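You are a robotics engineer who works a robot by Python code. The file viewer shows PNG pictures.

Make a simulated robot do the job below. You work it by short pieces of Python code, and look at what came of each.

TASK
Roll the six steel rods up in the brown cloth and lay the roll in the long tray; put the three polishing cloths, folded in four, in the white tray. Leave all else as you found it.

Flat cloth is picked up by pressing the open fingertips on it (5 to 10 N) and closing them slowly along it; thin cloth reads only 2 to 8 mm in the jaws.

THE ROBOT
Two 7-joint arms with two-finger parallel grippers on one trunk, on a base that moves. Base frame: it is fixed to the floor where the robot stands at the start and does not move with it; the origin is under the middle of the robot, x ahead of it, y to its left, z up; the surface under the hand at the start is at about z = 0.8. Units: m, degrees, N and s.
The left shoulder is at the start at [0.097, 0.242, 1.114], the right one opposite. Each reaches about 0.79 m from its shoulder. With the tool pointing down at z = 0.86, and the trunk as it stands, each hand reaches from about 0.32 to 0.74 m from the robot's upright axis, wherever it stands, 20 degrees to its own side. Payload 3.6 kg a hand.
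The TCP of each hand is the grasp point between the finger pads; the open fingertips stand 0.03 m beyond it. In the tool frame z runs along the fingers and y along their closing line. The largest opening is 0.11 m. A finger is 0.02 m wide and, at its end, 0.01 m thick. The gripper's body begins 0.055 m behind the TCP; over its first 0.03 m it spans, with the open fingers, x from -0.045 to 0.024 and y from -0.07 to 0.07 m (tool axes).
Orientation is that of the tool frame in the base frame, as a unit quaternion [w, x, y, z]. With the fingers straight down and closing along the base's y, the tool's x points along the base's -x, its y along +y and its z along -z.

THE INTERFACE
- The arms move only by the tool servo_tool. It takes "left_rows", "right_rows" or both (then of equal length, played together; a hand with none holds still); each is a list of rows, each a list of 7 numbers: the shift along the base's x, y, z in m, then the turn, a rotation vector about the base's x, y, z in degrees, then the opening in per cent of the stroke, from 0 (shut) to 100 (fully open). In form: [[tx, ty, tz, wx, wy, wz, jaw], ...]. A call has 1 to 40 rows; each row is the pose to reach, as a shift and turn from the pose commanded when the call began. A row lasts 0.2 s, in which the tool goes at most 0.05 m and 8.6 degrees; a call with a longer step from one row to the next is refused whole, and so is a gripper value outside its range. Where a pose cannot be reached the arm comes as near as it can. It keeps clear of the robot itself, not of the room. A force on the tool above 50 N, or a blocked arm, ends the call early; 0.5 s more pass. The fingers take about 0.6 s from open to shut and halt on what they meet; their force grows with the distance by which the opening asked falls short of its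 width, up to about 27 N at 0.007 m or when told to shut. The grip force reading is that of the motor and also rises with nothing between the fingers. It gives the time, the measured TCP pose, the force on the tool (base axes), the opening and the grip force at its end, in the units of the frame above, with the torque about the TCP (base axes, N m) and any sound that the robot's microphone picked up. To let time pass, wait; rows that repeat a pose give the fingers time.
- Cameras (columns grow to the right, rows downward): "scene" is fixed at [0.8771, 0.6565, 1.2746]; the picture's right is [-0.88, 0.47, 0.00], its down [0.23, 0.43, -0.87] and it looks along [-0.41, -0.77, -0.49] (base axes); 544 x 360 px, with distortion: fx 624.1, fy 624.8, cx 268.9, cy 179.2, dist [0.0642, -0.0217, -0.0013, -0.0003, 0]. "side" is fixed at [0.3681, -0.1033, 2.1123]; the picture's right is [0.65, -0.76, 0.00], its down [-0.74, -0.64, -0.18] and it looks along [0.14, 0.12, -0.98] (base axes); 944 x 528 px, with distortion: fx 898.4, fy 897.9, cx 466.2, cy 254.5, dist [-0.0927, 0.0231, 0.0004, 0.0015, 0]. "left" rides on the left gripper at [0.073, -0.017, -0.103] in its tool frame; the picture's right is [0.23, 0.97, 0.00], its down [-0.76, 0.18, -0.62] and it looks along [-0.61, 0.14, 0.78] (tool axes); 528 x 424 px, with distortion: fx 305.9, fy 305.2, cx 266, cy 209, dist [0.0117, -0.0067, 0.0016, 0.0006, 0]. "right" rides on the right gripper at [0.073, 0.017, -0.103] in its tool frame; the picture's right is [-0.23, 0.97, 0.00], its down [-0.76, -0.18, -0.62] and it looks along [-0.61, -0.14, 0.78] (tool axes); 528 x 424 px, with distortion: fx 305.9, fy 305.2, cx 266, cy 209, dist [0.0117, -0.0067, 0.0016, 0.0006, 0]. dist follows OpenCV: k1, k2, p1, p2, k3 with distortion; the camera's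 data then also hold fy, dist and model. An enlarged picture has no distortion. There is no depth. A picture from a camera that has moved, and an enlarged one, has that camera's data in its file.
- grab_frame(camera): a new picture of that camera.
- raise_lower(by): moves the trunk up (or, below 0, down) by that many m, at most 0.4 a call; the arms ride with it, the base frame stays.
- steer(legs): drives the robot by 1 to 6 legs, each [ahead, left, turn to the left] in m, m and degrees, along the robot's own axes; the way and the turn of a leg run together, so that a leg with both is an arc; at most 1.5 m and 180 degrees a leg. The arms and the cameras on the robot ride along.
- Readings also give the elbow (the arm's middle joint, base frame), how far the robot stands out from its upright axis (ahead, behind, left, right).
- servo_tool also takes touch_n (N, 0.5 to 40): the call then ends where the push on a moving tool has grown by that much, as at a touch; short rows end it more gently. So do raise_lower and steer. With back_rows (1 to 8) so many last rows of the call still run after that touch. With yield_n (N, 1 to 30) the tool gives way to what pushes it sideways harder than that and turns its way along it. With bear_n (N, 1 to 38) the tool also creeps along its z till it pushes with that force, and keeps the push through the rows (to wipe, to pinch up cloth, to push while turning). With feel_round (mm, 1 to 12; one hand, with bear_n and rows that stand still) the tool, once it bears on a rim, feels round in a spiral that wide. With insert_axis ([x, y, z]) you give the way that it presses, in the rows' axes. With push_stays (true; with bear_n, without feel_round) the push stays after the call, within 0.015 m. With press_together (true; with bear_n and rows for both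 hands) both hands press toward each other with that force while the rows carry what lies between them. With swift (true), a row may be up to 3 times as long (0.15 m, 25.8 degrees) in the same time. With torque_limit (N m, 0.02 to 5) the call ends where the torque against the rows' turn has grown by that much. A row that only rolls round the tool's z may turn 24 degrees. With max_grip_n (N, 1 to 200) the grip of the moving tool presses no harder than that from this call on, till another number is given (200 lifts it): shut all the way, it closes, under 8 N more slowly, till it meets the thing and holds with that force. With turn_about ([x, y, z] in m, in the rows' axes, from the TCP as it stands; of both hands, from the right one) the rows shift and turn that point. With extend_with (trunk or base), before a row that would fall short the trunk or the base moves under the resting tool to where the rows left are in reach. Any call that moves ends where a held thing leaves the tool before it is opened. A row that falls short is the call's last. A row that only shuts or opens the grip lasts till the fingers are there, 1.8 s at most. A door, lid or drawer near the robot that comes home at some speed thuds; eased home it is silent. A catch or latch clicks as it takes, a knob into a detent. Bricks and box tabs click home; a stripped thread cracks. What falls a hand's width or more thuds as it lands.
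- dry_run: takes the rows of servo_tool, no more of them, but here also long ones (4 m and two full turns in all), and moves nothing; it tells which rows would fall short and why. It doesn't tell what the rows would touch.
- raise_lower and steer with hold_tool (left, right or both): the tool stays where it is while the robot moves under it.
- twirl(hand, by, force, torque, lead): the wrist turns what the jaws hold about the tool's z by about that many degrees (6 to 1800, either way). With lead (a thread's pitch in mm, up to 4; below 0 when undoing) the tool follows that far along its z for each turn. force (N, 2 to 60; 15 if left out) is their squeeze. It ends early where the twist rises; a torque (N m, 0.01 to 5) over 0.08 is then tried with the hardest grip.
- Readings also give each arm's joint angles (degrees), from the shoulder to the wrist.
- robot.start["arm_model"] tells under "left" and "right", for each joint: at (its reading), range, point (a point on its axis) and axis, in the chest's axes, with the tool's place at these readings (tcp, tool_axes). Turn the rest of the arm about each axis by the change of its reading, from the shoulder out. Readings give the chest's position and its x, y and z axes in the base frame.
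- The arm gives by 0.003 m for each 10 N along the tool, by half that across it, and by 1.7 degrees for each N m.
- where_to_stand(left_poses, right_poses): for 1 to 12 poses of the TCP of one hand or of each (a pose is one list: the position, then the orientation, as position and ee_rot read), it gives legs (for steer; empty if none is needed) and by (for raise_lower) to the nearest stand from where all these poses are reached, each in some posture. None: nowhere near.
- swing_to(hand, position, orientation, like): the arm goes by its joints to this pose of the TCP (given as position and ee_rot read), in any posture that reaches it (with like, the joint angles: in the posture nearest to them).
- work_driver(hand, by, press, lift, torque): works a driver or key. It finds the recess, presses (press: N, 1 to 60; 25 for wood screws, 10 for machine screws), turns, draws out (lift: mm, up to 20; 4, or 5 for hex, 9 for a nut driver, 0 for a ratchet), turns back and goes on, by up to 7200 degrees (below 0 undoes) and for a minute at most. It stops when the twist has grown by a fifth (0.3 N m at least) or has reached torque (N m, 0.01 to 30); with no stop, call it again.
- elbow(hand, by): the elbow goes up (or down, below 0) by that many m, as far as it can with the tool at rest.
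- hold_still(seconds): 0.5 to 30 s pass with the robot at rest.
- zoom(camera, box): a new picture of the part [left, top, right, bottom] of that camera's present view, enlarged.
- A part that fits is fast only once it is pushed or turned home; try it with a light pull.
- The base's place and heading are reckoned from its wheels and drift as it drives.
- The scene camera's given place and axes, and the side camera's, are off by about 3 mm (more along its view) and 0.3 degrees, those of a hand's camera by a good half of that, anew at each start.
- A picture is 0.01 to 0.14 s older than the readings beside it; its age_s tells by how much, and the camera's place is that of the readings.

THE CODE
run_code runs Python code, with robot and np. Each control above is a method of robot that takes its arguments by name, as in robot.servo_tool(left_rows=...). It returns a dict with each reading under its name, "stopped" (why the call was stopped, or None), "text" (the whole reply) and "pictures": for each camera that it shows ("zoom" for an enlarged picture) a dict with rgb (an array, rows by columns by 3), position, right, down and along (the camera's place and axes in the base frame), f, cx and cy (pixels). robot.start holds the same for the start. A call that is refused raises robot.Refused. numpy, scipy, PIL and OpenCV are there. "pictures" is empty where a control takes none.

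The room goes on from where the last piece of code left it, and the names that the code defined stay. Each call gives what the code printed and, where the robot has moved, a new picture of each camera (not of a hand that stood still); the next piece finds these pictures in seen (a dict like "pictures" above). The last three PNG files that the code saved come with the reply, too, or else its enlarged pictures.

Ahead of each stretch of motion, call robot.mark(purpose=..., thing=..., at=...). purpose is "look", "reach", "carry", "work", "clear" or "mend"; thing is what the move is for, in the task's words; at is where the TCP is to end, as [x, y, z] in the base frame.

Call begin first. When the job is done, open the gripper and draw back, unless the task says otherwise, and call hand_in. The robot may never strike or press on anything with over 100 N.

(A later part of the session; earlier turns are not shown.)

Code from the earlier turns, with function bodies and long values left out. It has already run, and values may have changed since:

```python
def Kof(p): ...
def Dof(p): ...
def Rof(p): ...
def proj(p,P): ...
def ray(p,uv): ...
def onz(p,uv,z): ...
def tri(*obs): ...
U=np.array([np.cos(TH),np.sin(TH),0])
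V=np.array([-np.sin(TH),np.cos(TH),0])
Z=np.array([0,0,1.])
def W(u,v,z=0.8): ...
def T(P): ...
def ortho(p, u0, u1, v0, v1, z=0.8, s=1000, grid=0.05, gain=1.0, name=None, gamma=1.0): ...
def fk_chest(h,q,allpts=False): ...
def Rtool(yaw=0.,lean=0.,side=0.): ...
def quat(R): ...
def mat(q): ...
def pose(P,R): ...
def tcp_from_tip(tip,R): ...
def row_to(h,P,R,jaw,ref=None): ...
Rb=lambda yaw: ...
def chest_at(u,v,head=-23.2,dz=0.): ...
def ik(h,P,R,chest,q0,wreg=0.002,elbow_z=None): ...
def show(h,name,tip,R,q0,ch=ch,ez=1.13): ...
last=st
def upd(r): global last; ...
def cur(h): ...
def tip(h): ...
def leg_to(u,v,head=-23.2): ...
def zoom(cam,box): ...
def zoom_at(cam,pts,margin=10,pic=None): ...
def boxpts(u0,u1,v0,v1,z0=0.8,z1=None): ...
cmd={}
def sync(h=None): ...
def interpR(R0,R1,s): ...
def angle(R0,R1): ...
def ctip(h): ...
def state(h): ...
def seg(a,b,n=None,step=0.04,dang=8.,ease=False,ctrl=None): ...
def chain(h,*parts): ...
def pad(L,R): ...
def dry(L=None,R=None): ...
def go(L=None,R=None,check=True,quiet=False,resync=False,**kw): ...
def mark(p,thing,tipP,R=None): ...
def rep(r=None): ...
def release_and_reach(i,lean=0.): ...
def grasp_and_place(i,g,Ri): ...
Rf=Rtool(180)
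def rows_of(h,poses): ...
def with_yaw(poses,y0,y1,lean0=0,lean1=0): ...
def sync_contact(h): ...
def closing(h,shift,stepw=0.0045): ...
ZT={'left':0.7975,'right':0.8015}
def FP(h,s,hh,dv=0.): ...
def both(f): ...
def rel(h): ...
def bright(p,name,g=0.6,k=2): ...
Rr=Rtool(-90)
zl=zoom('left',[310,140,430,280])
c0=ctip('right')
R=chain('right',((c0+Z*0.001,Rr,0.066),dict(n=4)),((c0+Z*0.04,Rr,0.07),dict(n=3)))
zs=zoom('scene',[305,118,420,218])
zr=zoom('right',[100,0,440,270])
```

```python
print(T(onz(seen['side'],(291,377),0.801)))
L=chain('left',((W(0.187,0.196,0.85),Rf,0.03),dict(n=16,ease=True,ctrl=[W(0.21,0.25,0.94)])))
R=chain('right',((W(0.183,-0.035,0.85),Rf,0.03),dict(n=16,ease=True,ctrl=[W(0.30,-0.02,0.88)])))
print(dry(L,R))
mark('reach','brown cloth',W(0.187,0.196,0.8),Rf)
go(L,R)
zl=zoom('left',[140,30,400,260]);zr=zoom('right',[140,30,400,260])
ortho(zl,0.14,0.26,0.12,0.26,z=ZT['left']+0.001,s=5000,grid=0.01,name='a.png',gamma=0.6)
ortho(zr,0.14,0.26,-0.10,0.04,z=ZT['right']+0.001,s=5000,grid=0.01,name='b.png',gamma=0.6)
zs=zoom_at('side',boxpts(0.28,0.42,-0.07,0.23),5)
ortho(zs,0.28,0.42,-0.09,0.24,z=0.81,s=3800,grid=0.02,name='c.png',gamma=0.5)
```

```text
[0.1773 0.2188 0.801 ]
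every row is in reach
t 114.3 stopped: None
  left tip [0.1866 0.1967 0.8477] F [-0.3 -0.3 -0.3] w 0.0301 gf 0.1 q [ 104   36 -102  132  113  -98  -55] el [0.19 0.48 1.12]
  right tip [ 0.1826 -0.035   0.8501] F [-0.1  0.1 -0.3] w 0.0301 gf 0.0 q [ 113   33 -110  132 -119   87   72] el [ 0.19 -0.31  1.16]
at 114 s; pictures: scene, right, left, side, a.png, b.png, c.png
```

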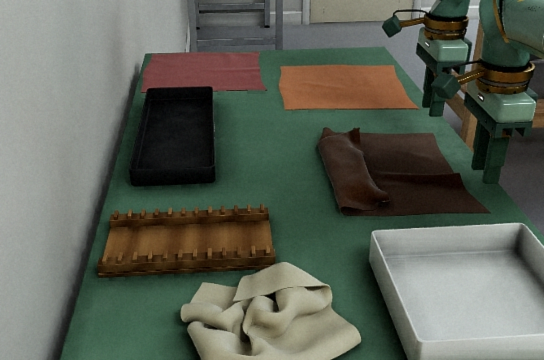

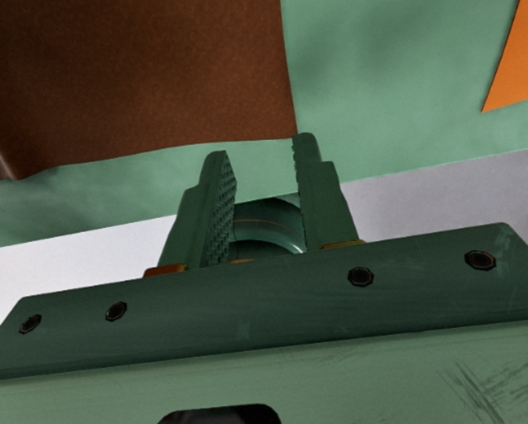

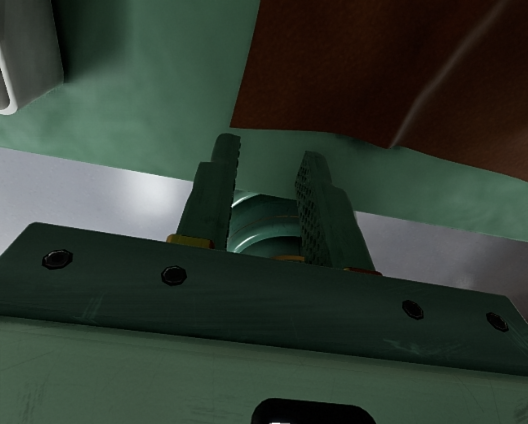

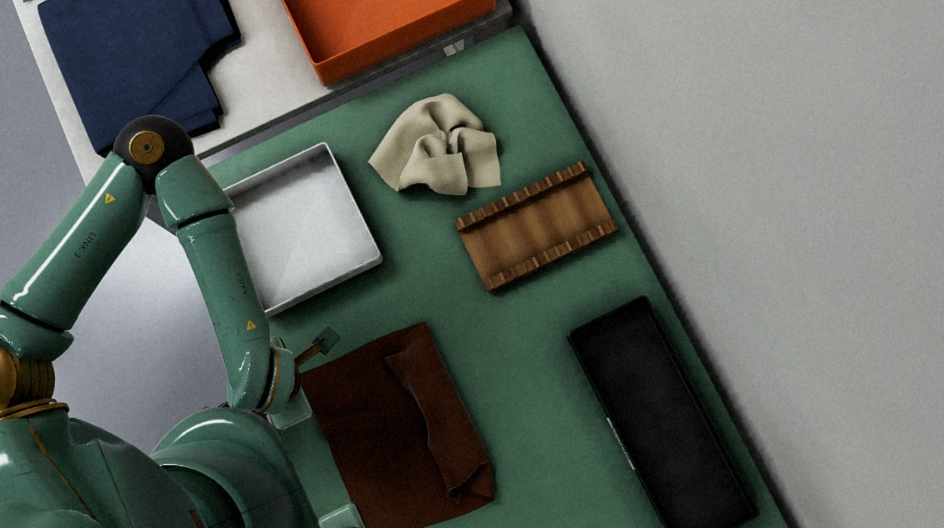

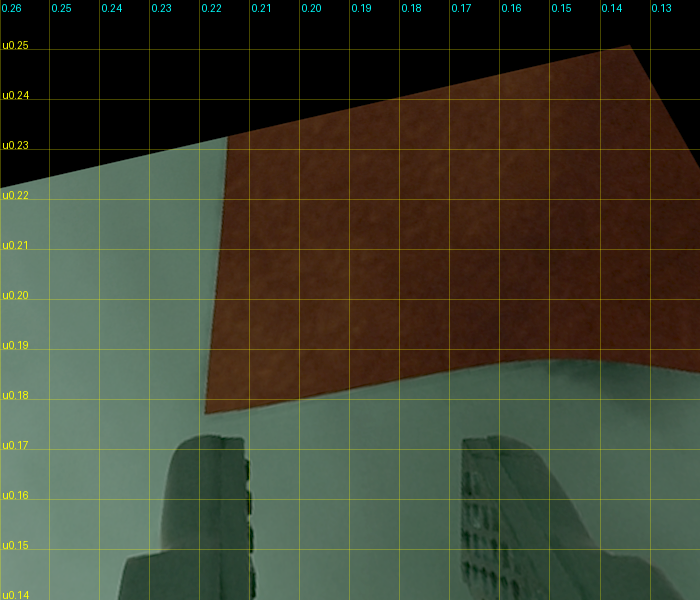

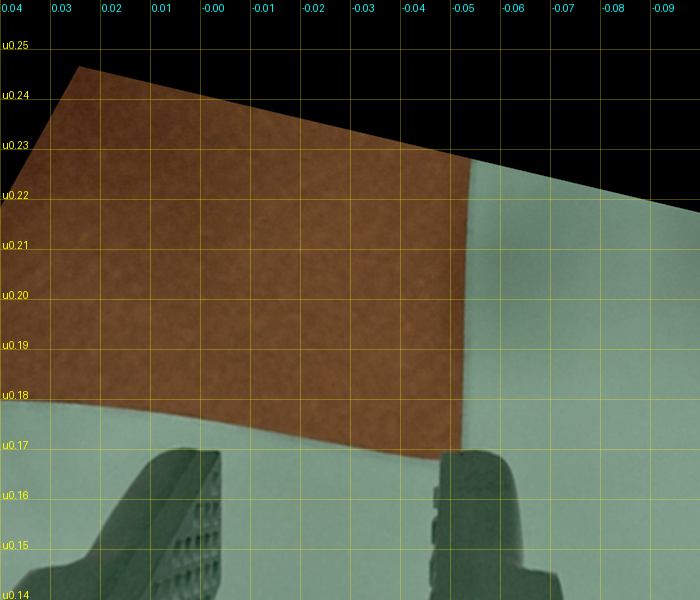

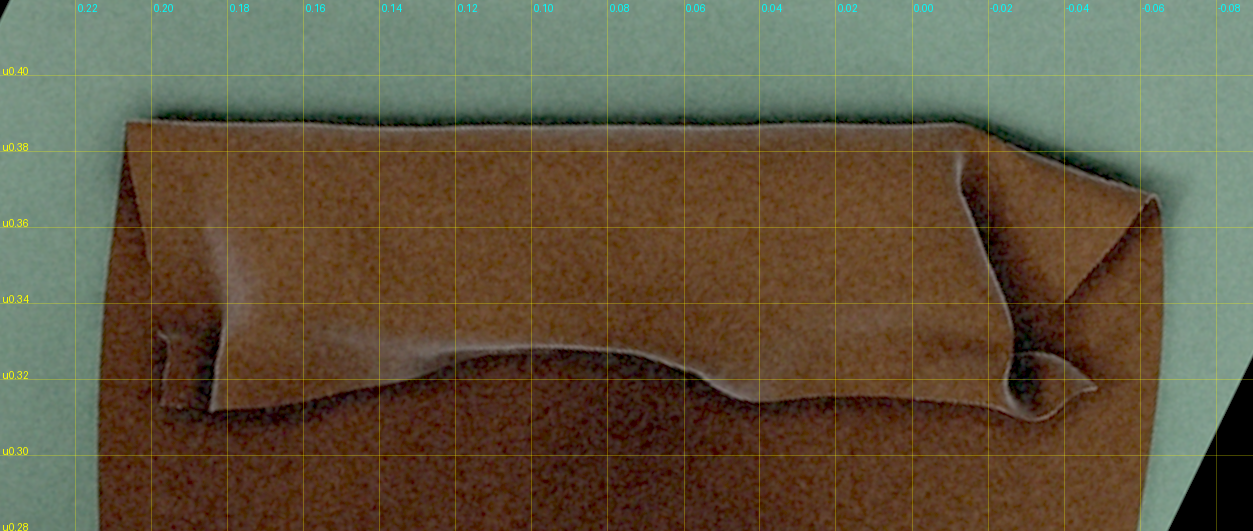

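```python
def press_and_pinch(tg,gap,shift,Rs=None,force=7,thing='brown cloth',npre=3,purpose='reach',stepw=0.0045):
    # tg: {hand: fingertip point on the cloth}; shift: {hand: TCP shift while closing}
    hs=list(tg)
    P={h:chain(h,((tg[h]+Z*0.003,(Rs or {}).get(h,cmd[h][1]),gap),dict(n=npre,ease=True))) for h in hs}
    mark(purpose,thing,tg[hs[0]],cmd[hs[0]][1])
    go(P.get('left'),P.get('right'),max_grip_n=200,quiet=True)
    P={h:[state(h)]*5 for h in hs}
    go(P.get('left'),P.get('right'),bear_n=force,check=False)
    for h in hs: sync_contact(h)
    P={h:closing(h,shift[h],stepw) for h in hs}
    go(P.get('left'),P.get('right'),bear_n=force,check=False)
    for h in hs: sync_contact(h)
press_and_pinch({'left':W(0.190,0.1975,0.7995),'right':W(0.179,-0.0325,0.8015)},0.027,{'left':-V*0.010,'right':V*0.010})
zl=zoom('left',[190,90,370,250]);zr=zoom('right',[170,90,350,250])
```

```text
t 116.5 stopped: None
  left tip [0.1895 0.1981 0.7995] F [-0.3  0.7  7.3] w 0.0271 gf 0.1 q [  97   36 -104  129  104  -95  -57] el [0.18 0.48 1.08]
  right tip [ 0.1789 -0.0325  0.8019] F [-0.1 -1.   6.9] w 0.0271 gf 0.1 q [ 106   31 -114  130 -127   84   76] el [ 0.2  -0.3   1.12]
t 122.9 stopped: None
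  left tip [0.1899 0.188  0.7998] F [0.6 0.3 5.5] w 0.0024 gf 3.7 q [  97   34 -104  128  104  -95  -56] el [0.19 0.47 1.08]
  right tip [ 0.1785 -0.0225  0.8016] F [-0.4 -2.   8.6] w 0.0018 gf 26.7 q [ 106   29 -114  129 -127   85   76] el [ 0.2  -0.29  1.12]
at 123 s; pictures: scene, right, left, side, 227_zoom.png, 228_zoom.png
```

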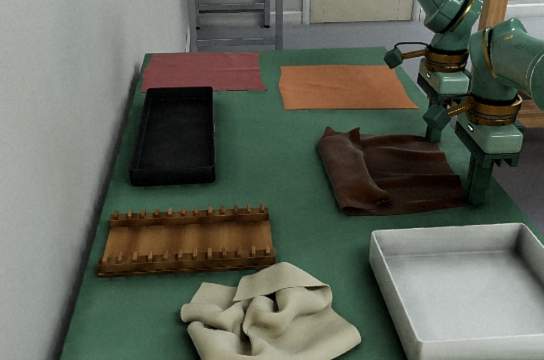

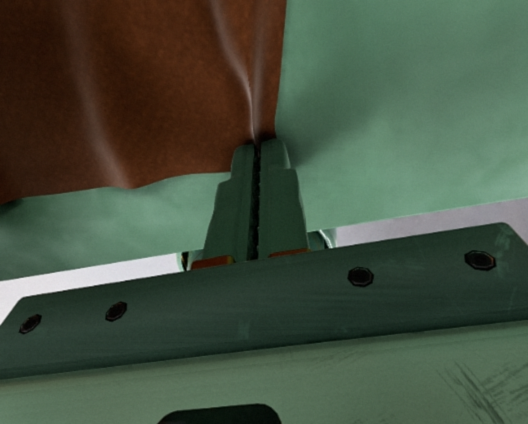

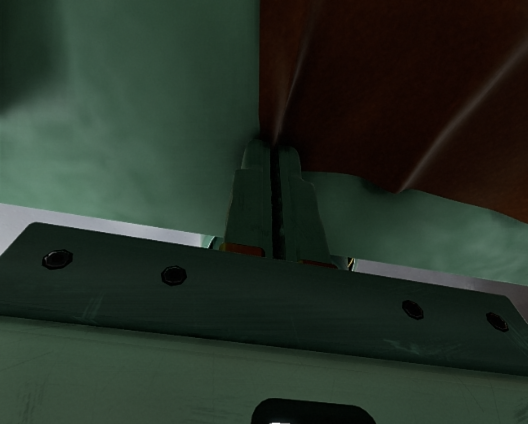

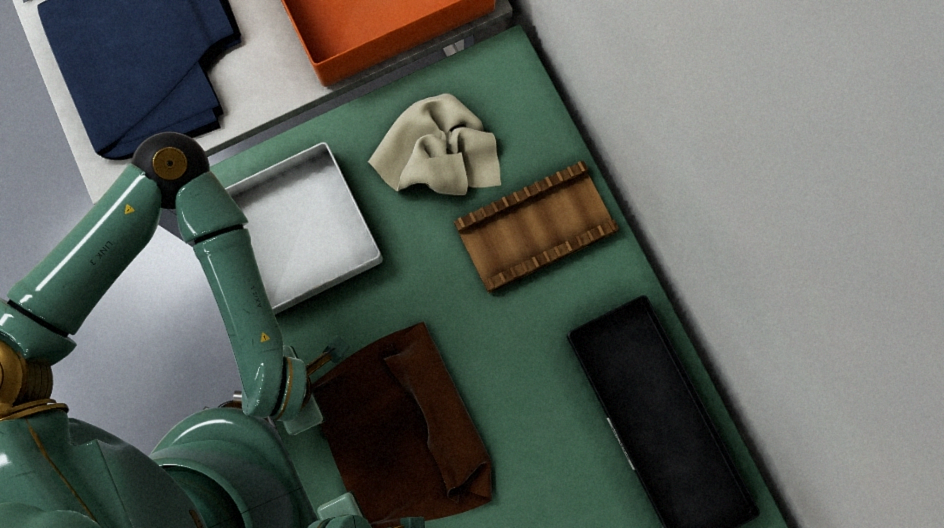

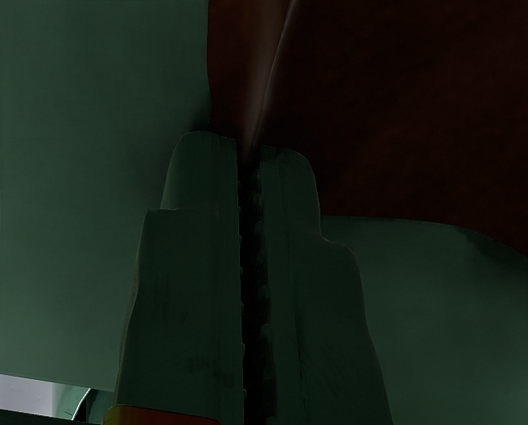

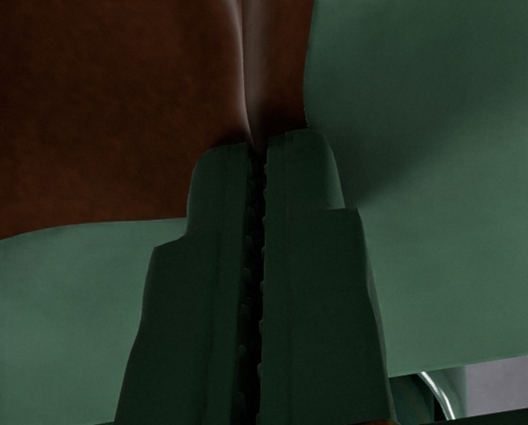

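```python
def arc(h):
    v1={'left':0.184,'right':-0.034}[h];z0=ZT[h]+0.001;u1={'left':0.438,'right':0.441}[h]
    P=ctip(h)
    return chain(h,((W(u1,v1,z0+0.016),Rtool(180,8),0.0),dict(n=20,ease=True,ctrl=[W(0.235,v1,z0+0.125),W(0.40,v1,z0+0.165)])))
L,R=both(arc)
for P,_,_ in L[::2]:
    t=T(P);print(np.round(t,3),round(float(np.hypot(t[0]+0.008-0.33,t[2]-0.80)),3))
print(dry(L,R))
```

```text
[0.192 0.188 0.805] 0.13
[0.203 0.187 0.827] 0.122
[0.222 0.186 0.855] 0.114
[0.252 0.185 0.882] 0.108
[0.291 0.185 0.903] 0.108
[0.336 0.184 0.91 ] 0.111
[0.379 0.184 0.899] 0.114
[0.41  0.184 0.873] 0.114
[0.428 0.184 0.845] 0.115
[0.436 0.184 0.822] 0.116
every row is in reach
at 123 s; pictures: scene, side
```

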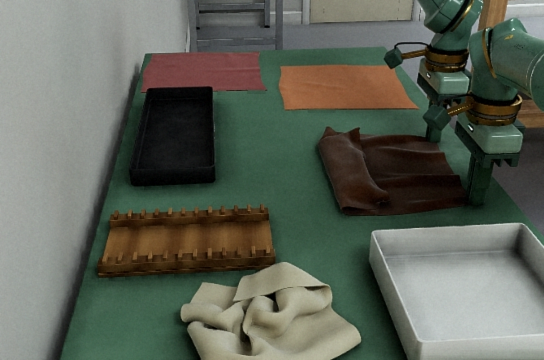

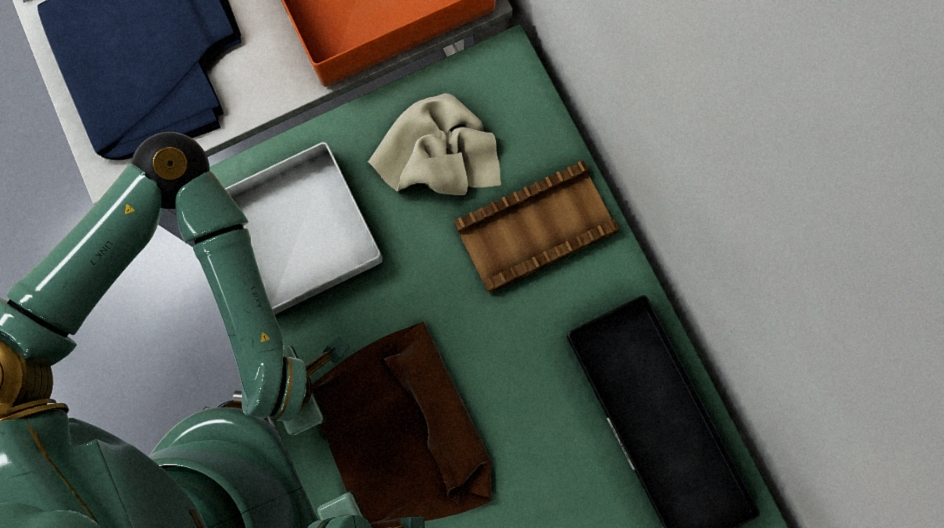

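```python
mark('work','brown cloth',L[-1][0],L[-1][1])
go(L,R,max_grip_n=15)
zs=zoom_at('side',boxpts(0.28,0.48,-0.07,0.23),5)
ortho(zs,0.28,0.48,-0.09,0.24,z=0.81,s=3800,grid=0.02,name='c.png',gamma=0.5)
zs=zoom('scene',[270,110,420,225]);bright(zs,'b.png',k=2)
```

```text
t 127.3 stopped: None
  left tip [0.4375 0.1849 0.8124] F [-0.3 -0.1  0.2] w 0.0019 gf 16.7 q [  94    9  -91   47  125 -108 -107] el [0.23 0.34 1.07]
  right tip [ 0.4416 -0.0347  0.8179] F [-0.2  0.3 -0.3] w 0.0019 gf 15.9 q [ 103    8 -112   47  -99   97    6] el [ 0.23 -0.18  1.11]
at 128 s; pictures: scene, right, left, side, c.png, b.png
```

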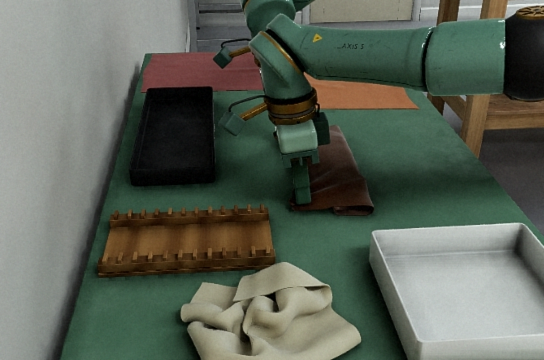

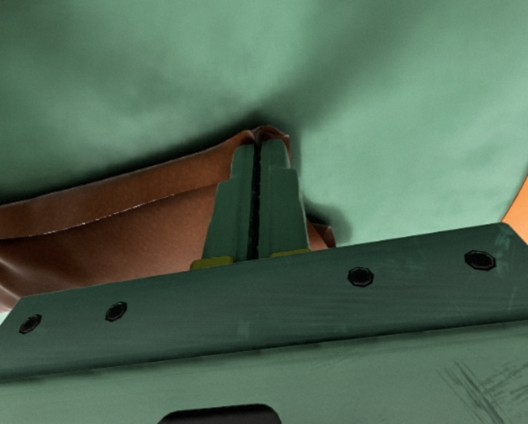

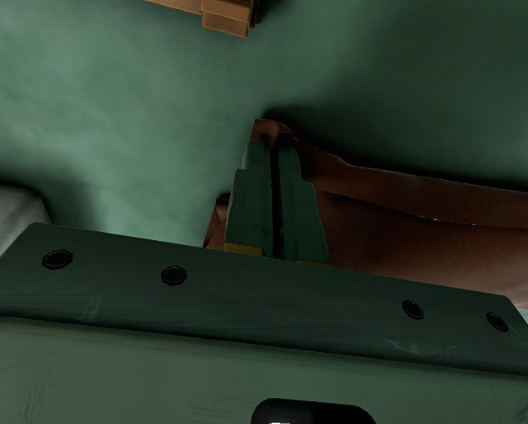

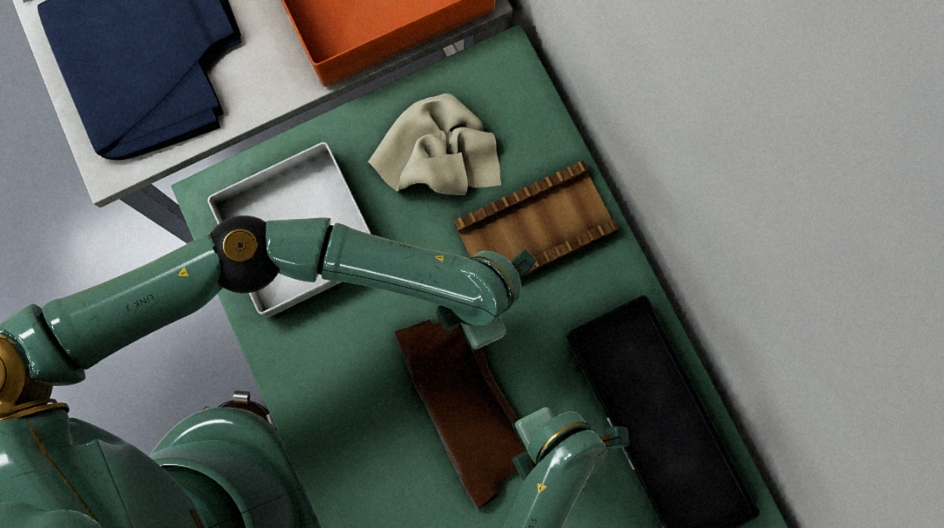

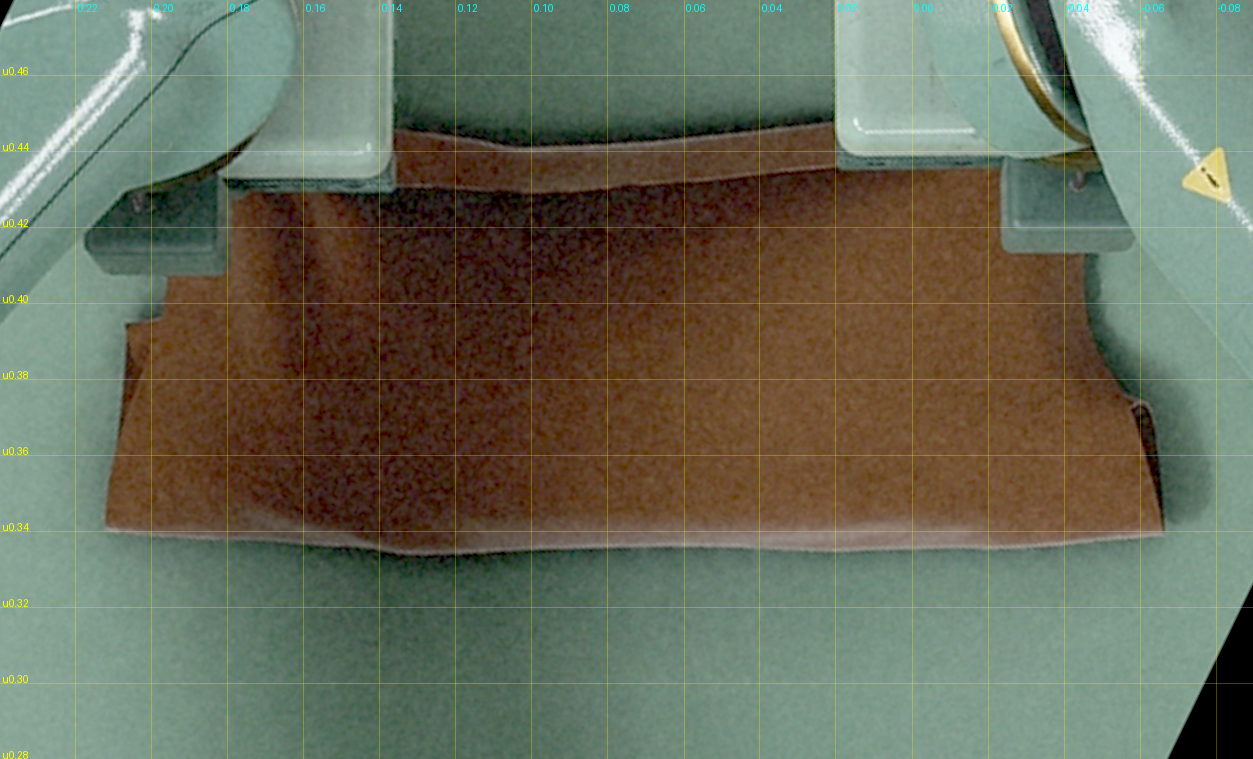

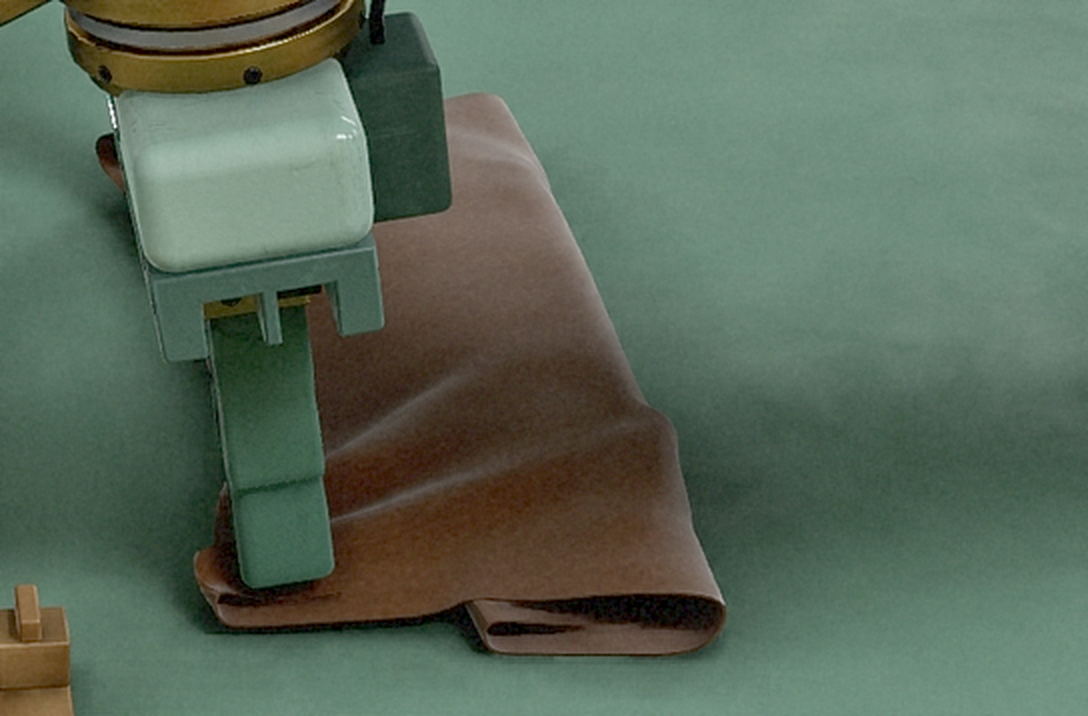

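```python
def rel2(h):
    P,R,j=state(h);s=1 if h=='left' else -1
    P1=P+V*s*0.006
    return chain(h,((P1,R,0.022),dict(n=2)),((P1,R,0.022),dict(n=1)),((P1+U*0.022+Z*0.006,Rtool(180,4),0.024),dict(n=3)),((P1+U*0.02+Z*0.07+V*s*0.01,Rtool(180,0),0.03),dict(n=4)))
L,R=both(rel2)
mark('clear','brown cloth',L[-1][0],L[-1][1])
go(L,R)
zs=zoom('scene',[270,110,420,225]);bright(zs,'b.png',k=2)
```

```text
t 130.2 stopped: None
  left tip [0.4581 0.2006 0.8833] F [ 0.4 -0.2 -0.3] w 0.029 gf 0.0 q [ 102   15  -91   57  124 -108 -103] el [0.23 0.37 1.11]
  right tip [ 0.4619 -0.0505  0.8882] F [ 0.2 -0.1 -0.1] w 0.029 gf 0.1 q [ 111   14 -111   56 -101   95   11] el [ 0.22 -0.21  1.15]
at 130 s; pictures: scene, right, left, side, b.png
```

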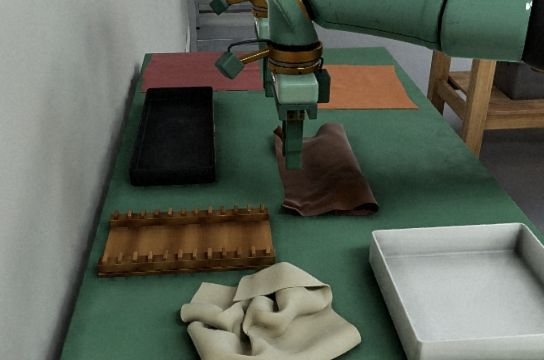

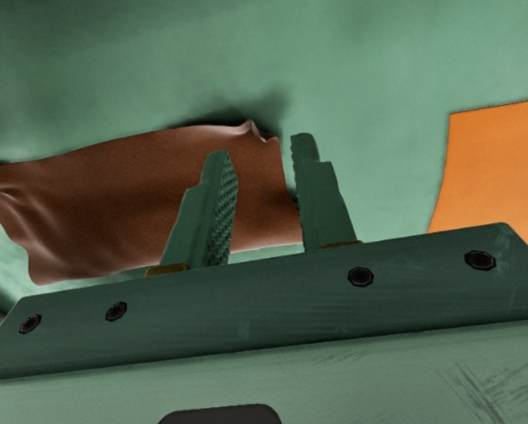

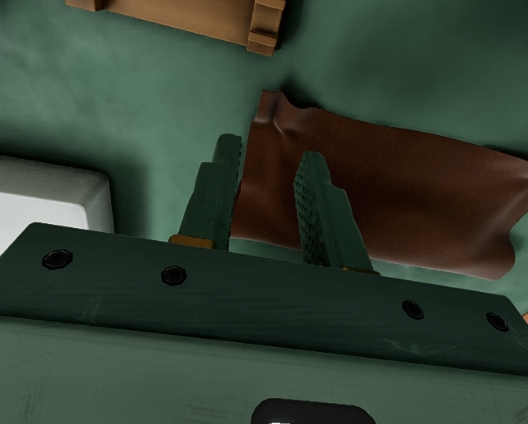

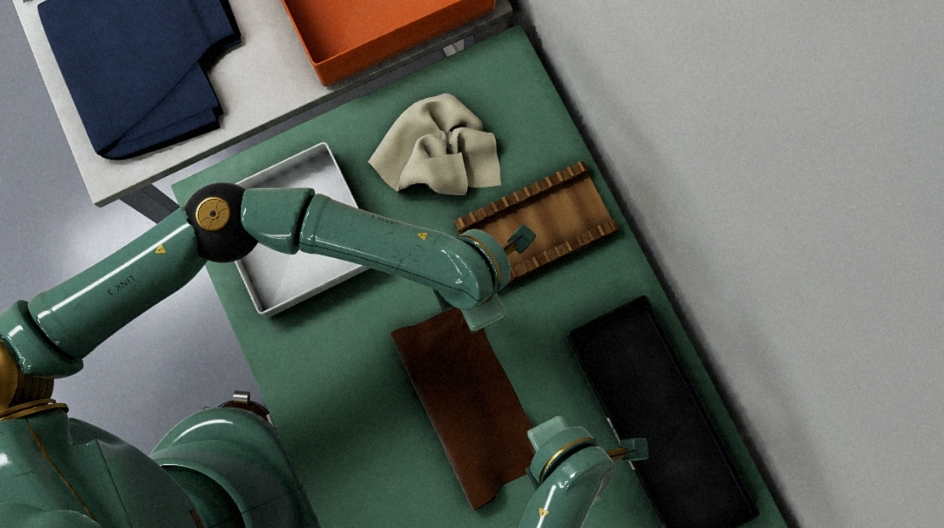

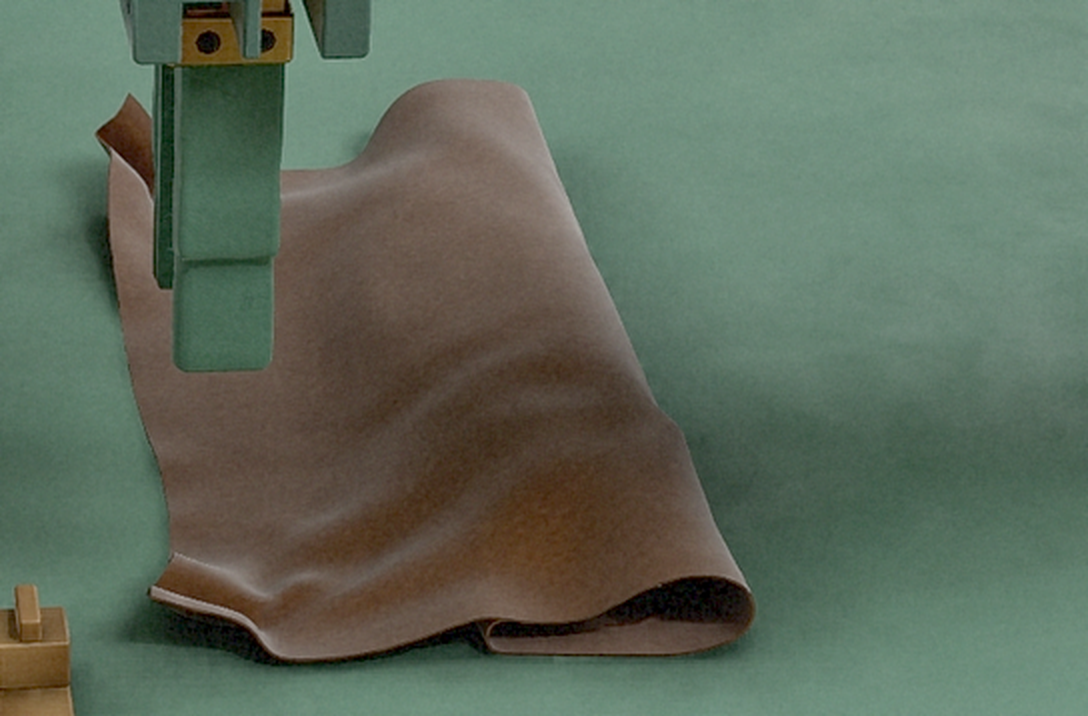

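```python
R=chain('right',((W(0.359,0.076,0.845),Rr,0.082),dict(ease=True,ctrl=[W(0.40,0.0,0.90),W(0.359,0.076,0.89)])))
L=chain('left',((W(0.33,0.36,0.95),Rtool(180),0.03),dict(ease=True,step=0.03)))
print(dry(L,R))
mark('reach','the roll',W(0.359,0.076,0.803),Rr)
go(L,R)
zs=zoom_at('side',boxpts(0.28,0.48,-0.07,0.23),5)
ortho(zs,0.28,0.48,-0.09,0.24,z=0.81,s=3800,grid=0.02,name='c.png',gamma=0.5)
zs=zoom('scene',[270,110,420,225]);bright(zs,'b.png',k=2)
zr=zoom('right',[60,0,480,270])
ortho(zr,0.30,0.46,0.0,0.2,z=0.812,s=5000,grid=0.01,name='a.png',gamma=0.6)
```

```text
every row is in reach
t 134.0 stopped: None
  left tip [0.3295 0.3608 0.9484] F [ 0.1 -0.2 -0.1] w 0.029 gf 0.2 q [ 112   55  -93  103  134 -115  -93] el [0.12 0.56 1.15]
  right tip [0.3589 0.0758 0.8441] F [-0.  -0.2  0.2] w 0.0808 gf 0.0 q [ 110    6 -112   77 -102   85  -47] el [ 0.23 -0.17  1.15]
at 134 s; pictures: scene, right, left, side, c.png, b.png, a.png
```

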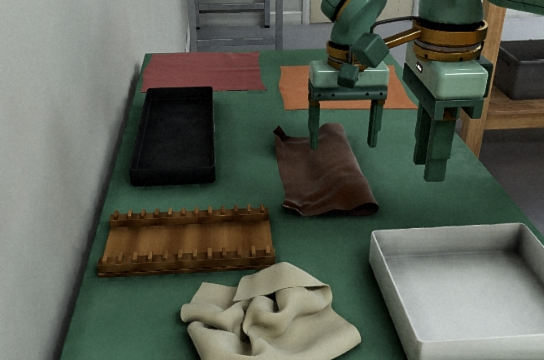

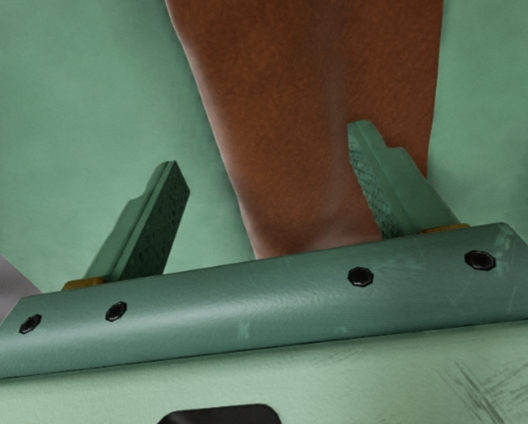

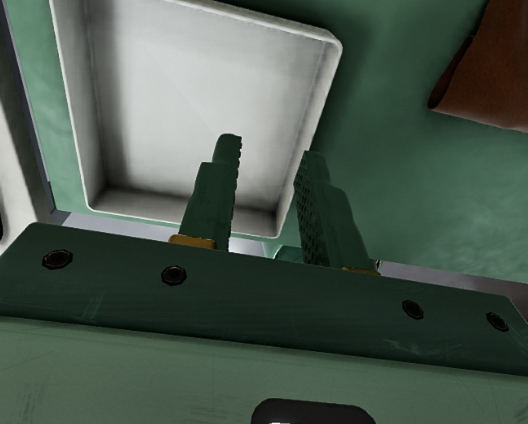

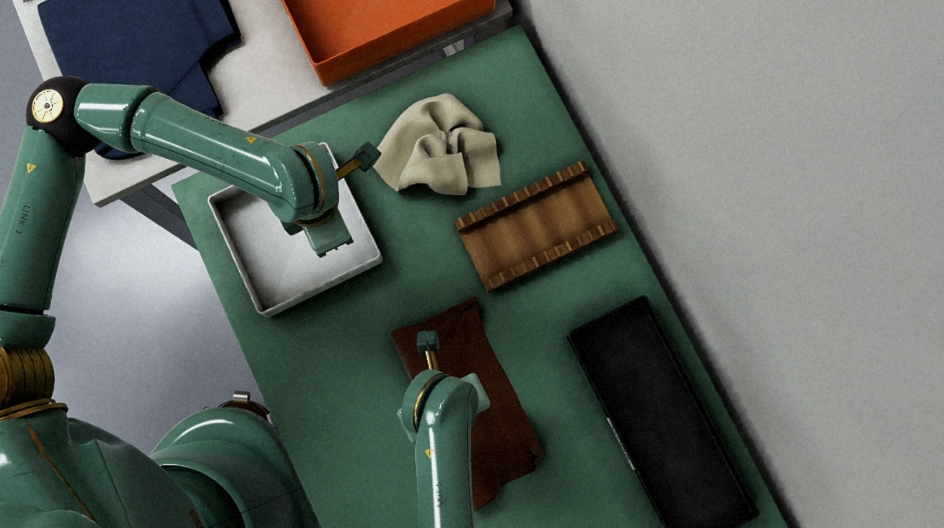

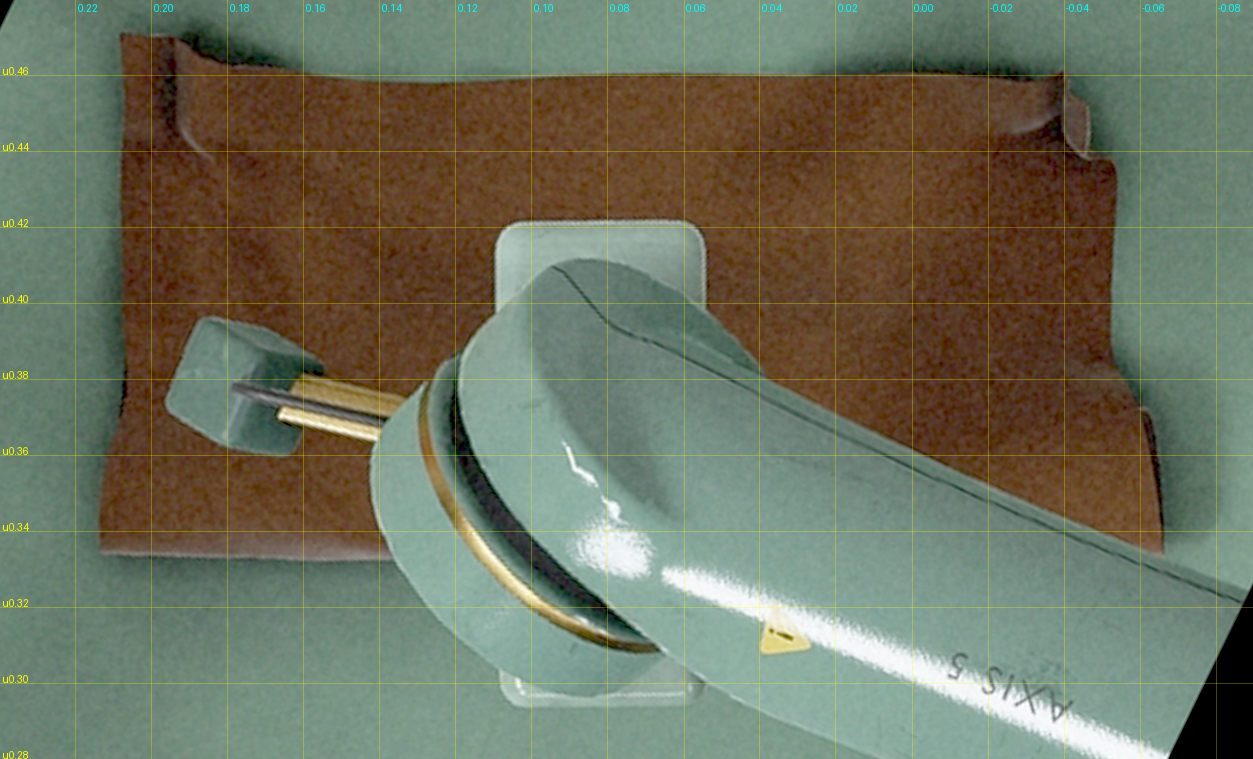

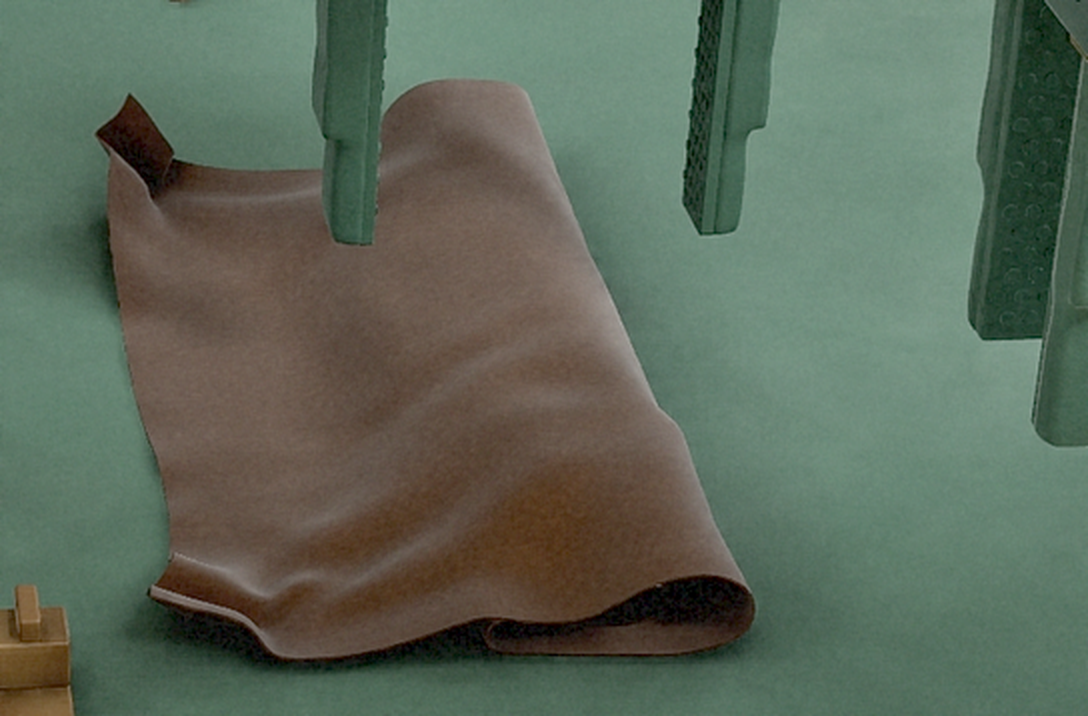

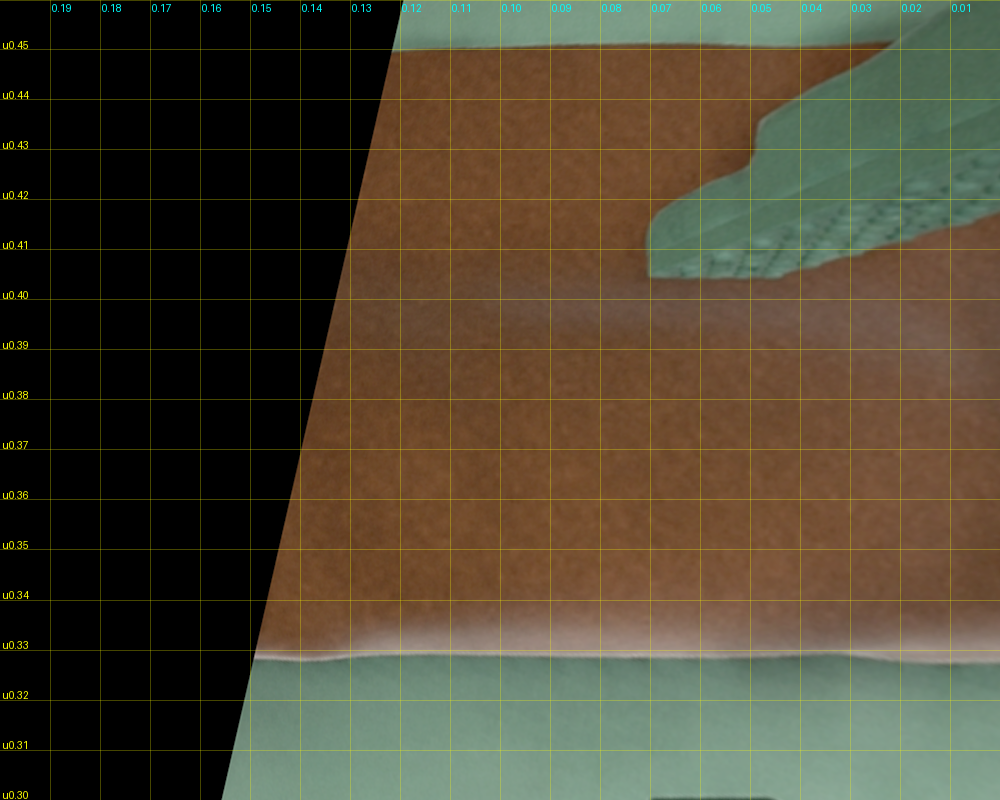

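```python
go(R=chain('right',((W(0.364,0.076,0.82),Rr,0.082),dict(n=2))),quiet=True)
go(R=chain('right',((W(0.364,0.076,0.798),Rr,0.082),dict(step=0.004))),touch_n=2.5)
cmd['right'][1]=Rr
c0=ctip('right');print(T(c0))
if T(c0)[2]<0.805:
    c1=c0+Z*0.0012
    go(R=chain('right',((c1,Rr,0.052),dict(n=5)),((c1,Rr,0.03),dict(n=2)),((None,None,None),dict(n=1))),max_grip_n=200)
zs=zoom('scene',[270,110,420,225]);bright(zs,'b.png',k=2)
zr=zoom('right',[100,0,440,270]);bright(zr,'a.png',0.8)
```

```text
t 136.8 stopped: stopped in row 6 (right hand): the force on the tool changed by as much as was asked; the commanded pose now lies on the row's line, as far along as the tool got
  left tip [0.3295 0.3607 0.9484] F [ 0.1 -0.3  0. ] w 0.029 gf 0.0 q [ 112   55  -93  103  134 -115  -93] el [0.12 0.56 1.15]
  right tip [0.3642 0.0763 0.8003] F [ 0.2 -0.   0. ] w 0.0808 gf 0.0 q [ 105    4 -113   73 -104   81  -47] el [ 0.23 -0.16  1.12]
   stopped in row 6 (right hand): the force on the tool changed by as much as was asked; the commanded pose now lies on the row's line, as far along as the tool got
[0.3641 0.0762 0.8003]
t 139.9 stopped: None
  left tip [0.3293 0.3608 0.9485] F [ 0.1 -0.2  0.1] w 0.029 gf 0.0 q [ 112   55  -93  103  134 -115  -93] el [0.12 0.56 1.15]
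  right tip [0.3642 0.0761 0.8013] F [-2.1 -0.1  1. ] w 0.0492 gf 26.4 q [ 105    4 -113   73 -103   82  -47] el [ 0.23 -0.16  1.12]
at 140 s; pictures: scene, right, side, b.png, a.png
```

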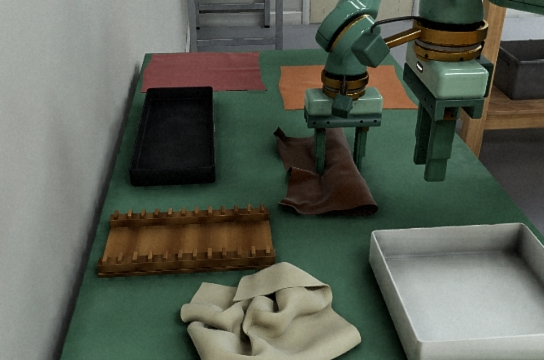

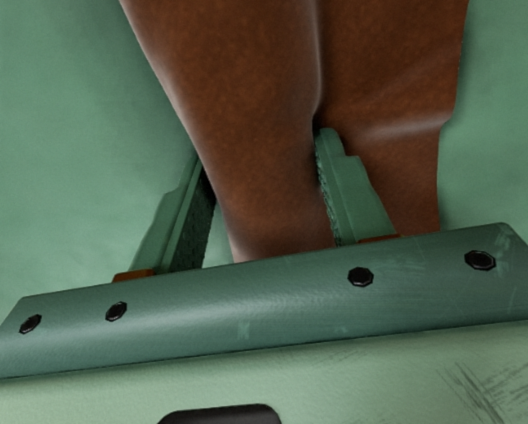

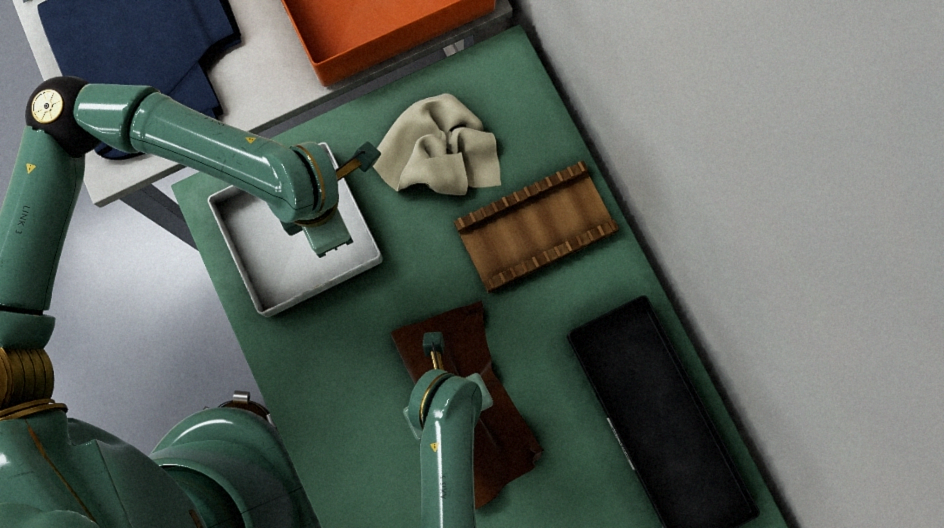

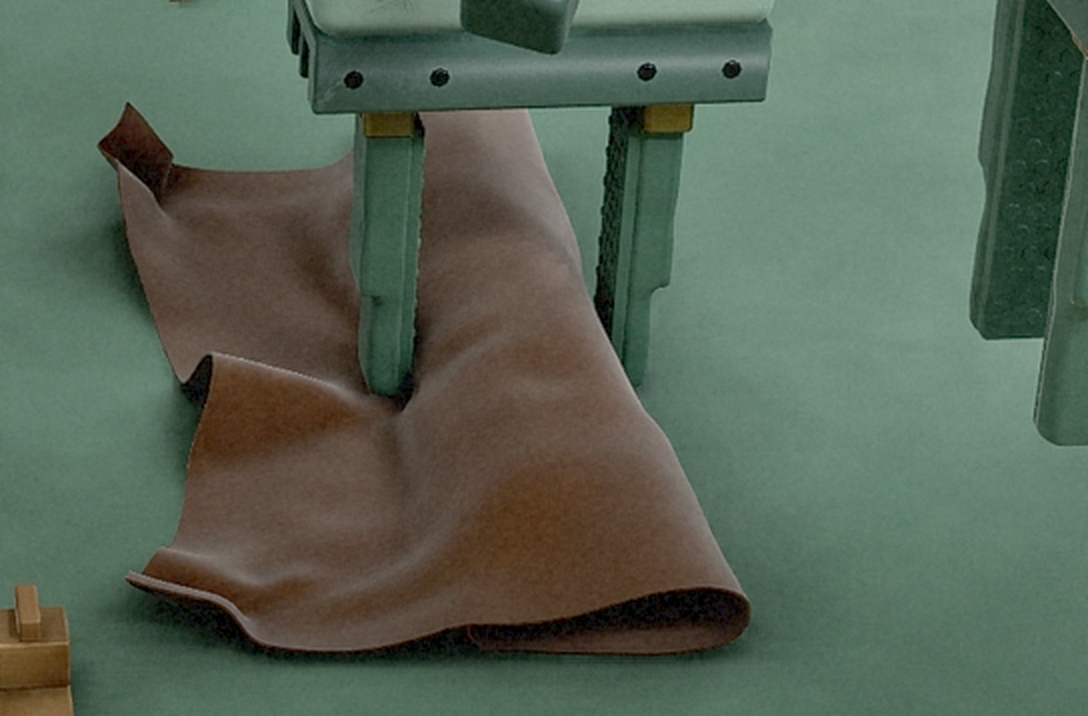

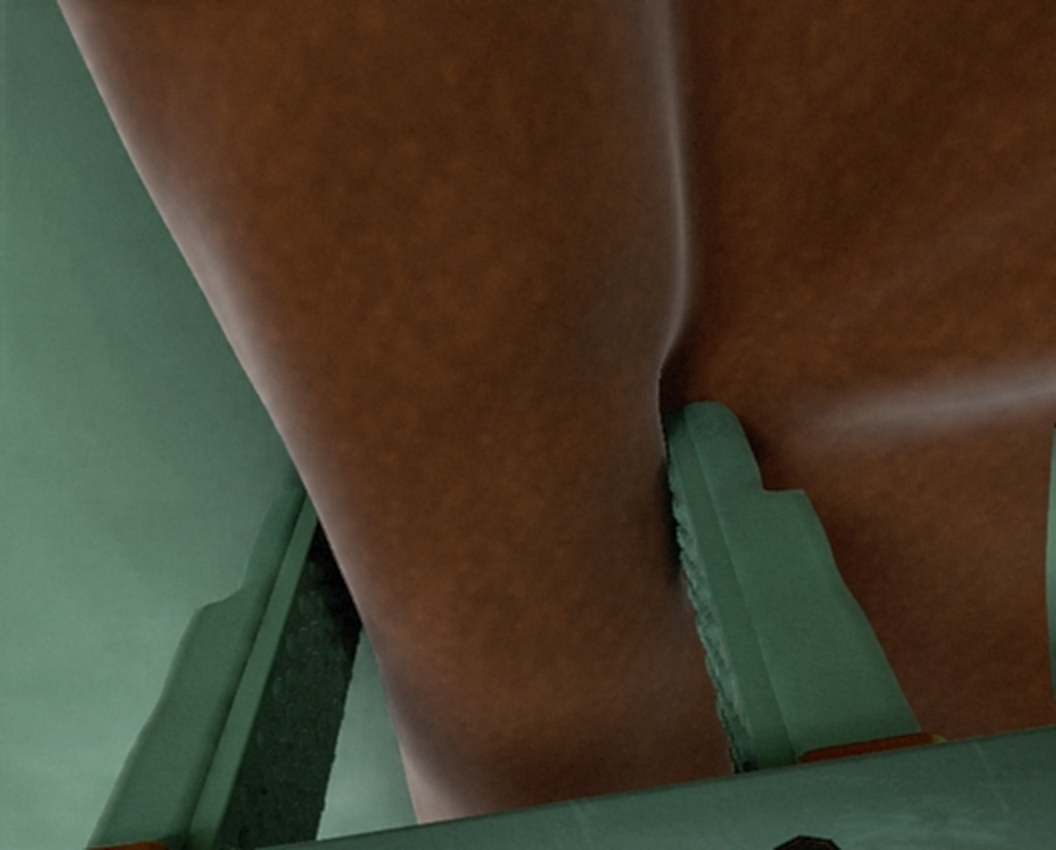

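```python
c0=ctip('right')
mark('carry','the roll',W(0.626,-0.072,0.806),Rr)
cmd['right'][2]=0.0
go(R=chain('right',((c0+Z*0.006,Rr,0.0),dict(n=5))))
zs=zoom('scene',[270,110,420,225]);bright(zs,'b.png',k=2)
zr=zoom('right',[100,0,440,270]);bright(zr,'a.png',0.8)
```

```text
t 141.4 stopped: None
  left tip [0.3296 0.3607 0.9485] F [-0.2  0.1  0. ] w 0.029 gf 0.1 q [ 112   55  -93  103  134 -115  -93] el [0.12 0.56 1.15]
  right tip [0.3639 0.0756 0.8067] F [ 0.1 -0.7 -0.3] w 0.0374 gf 26.2 q [ 106    4 -113   74 -103   82  -47] el [ 0.23 -0.16  1.12]
at 142 s; pictures: scene, right, side, b.png, a.png
```

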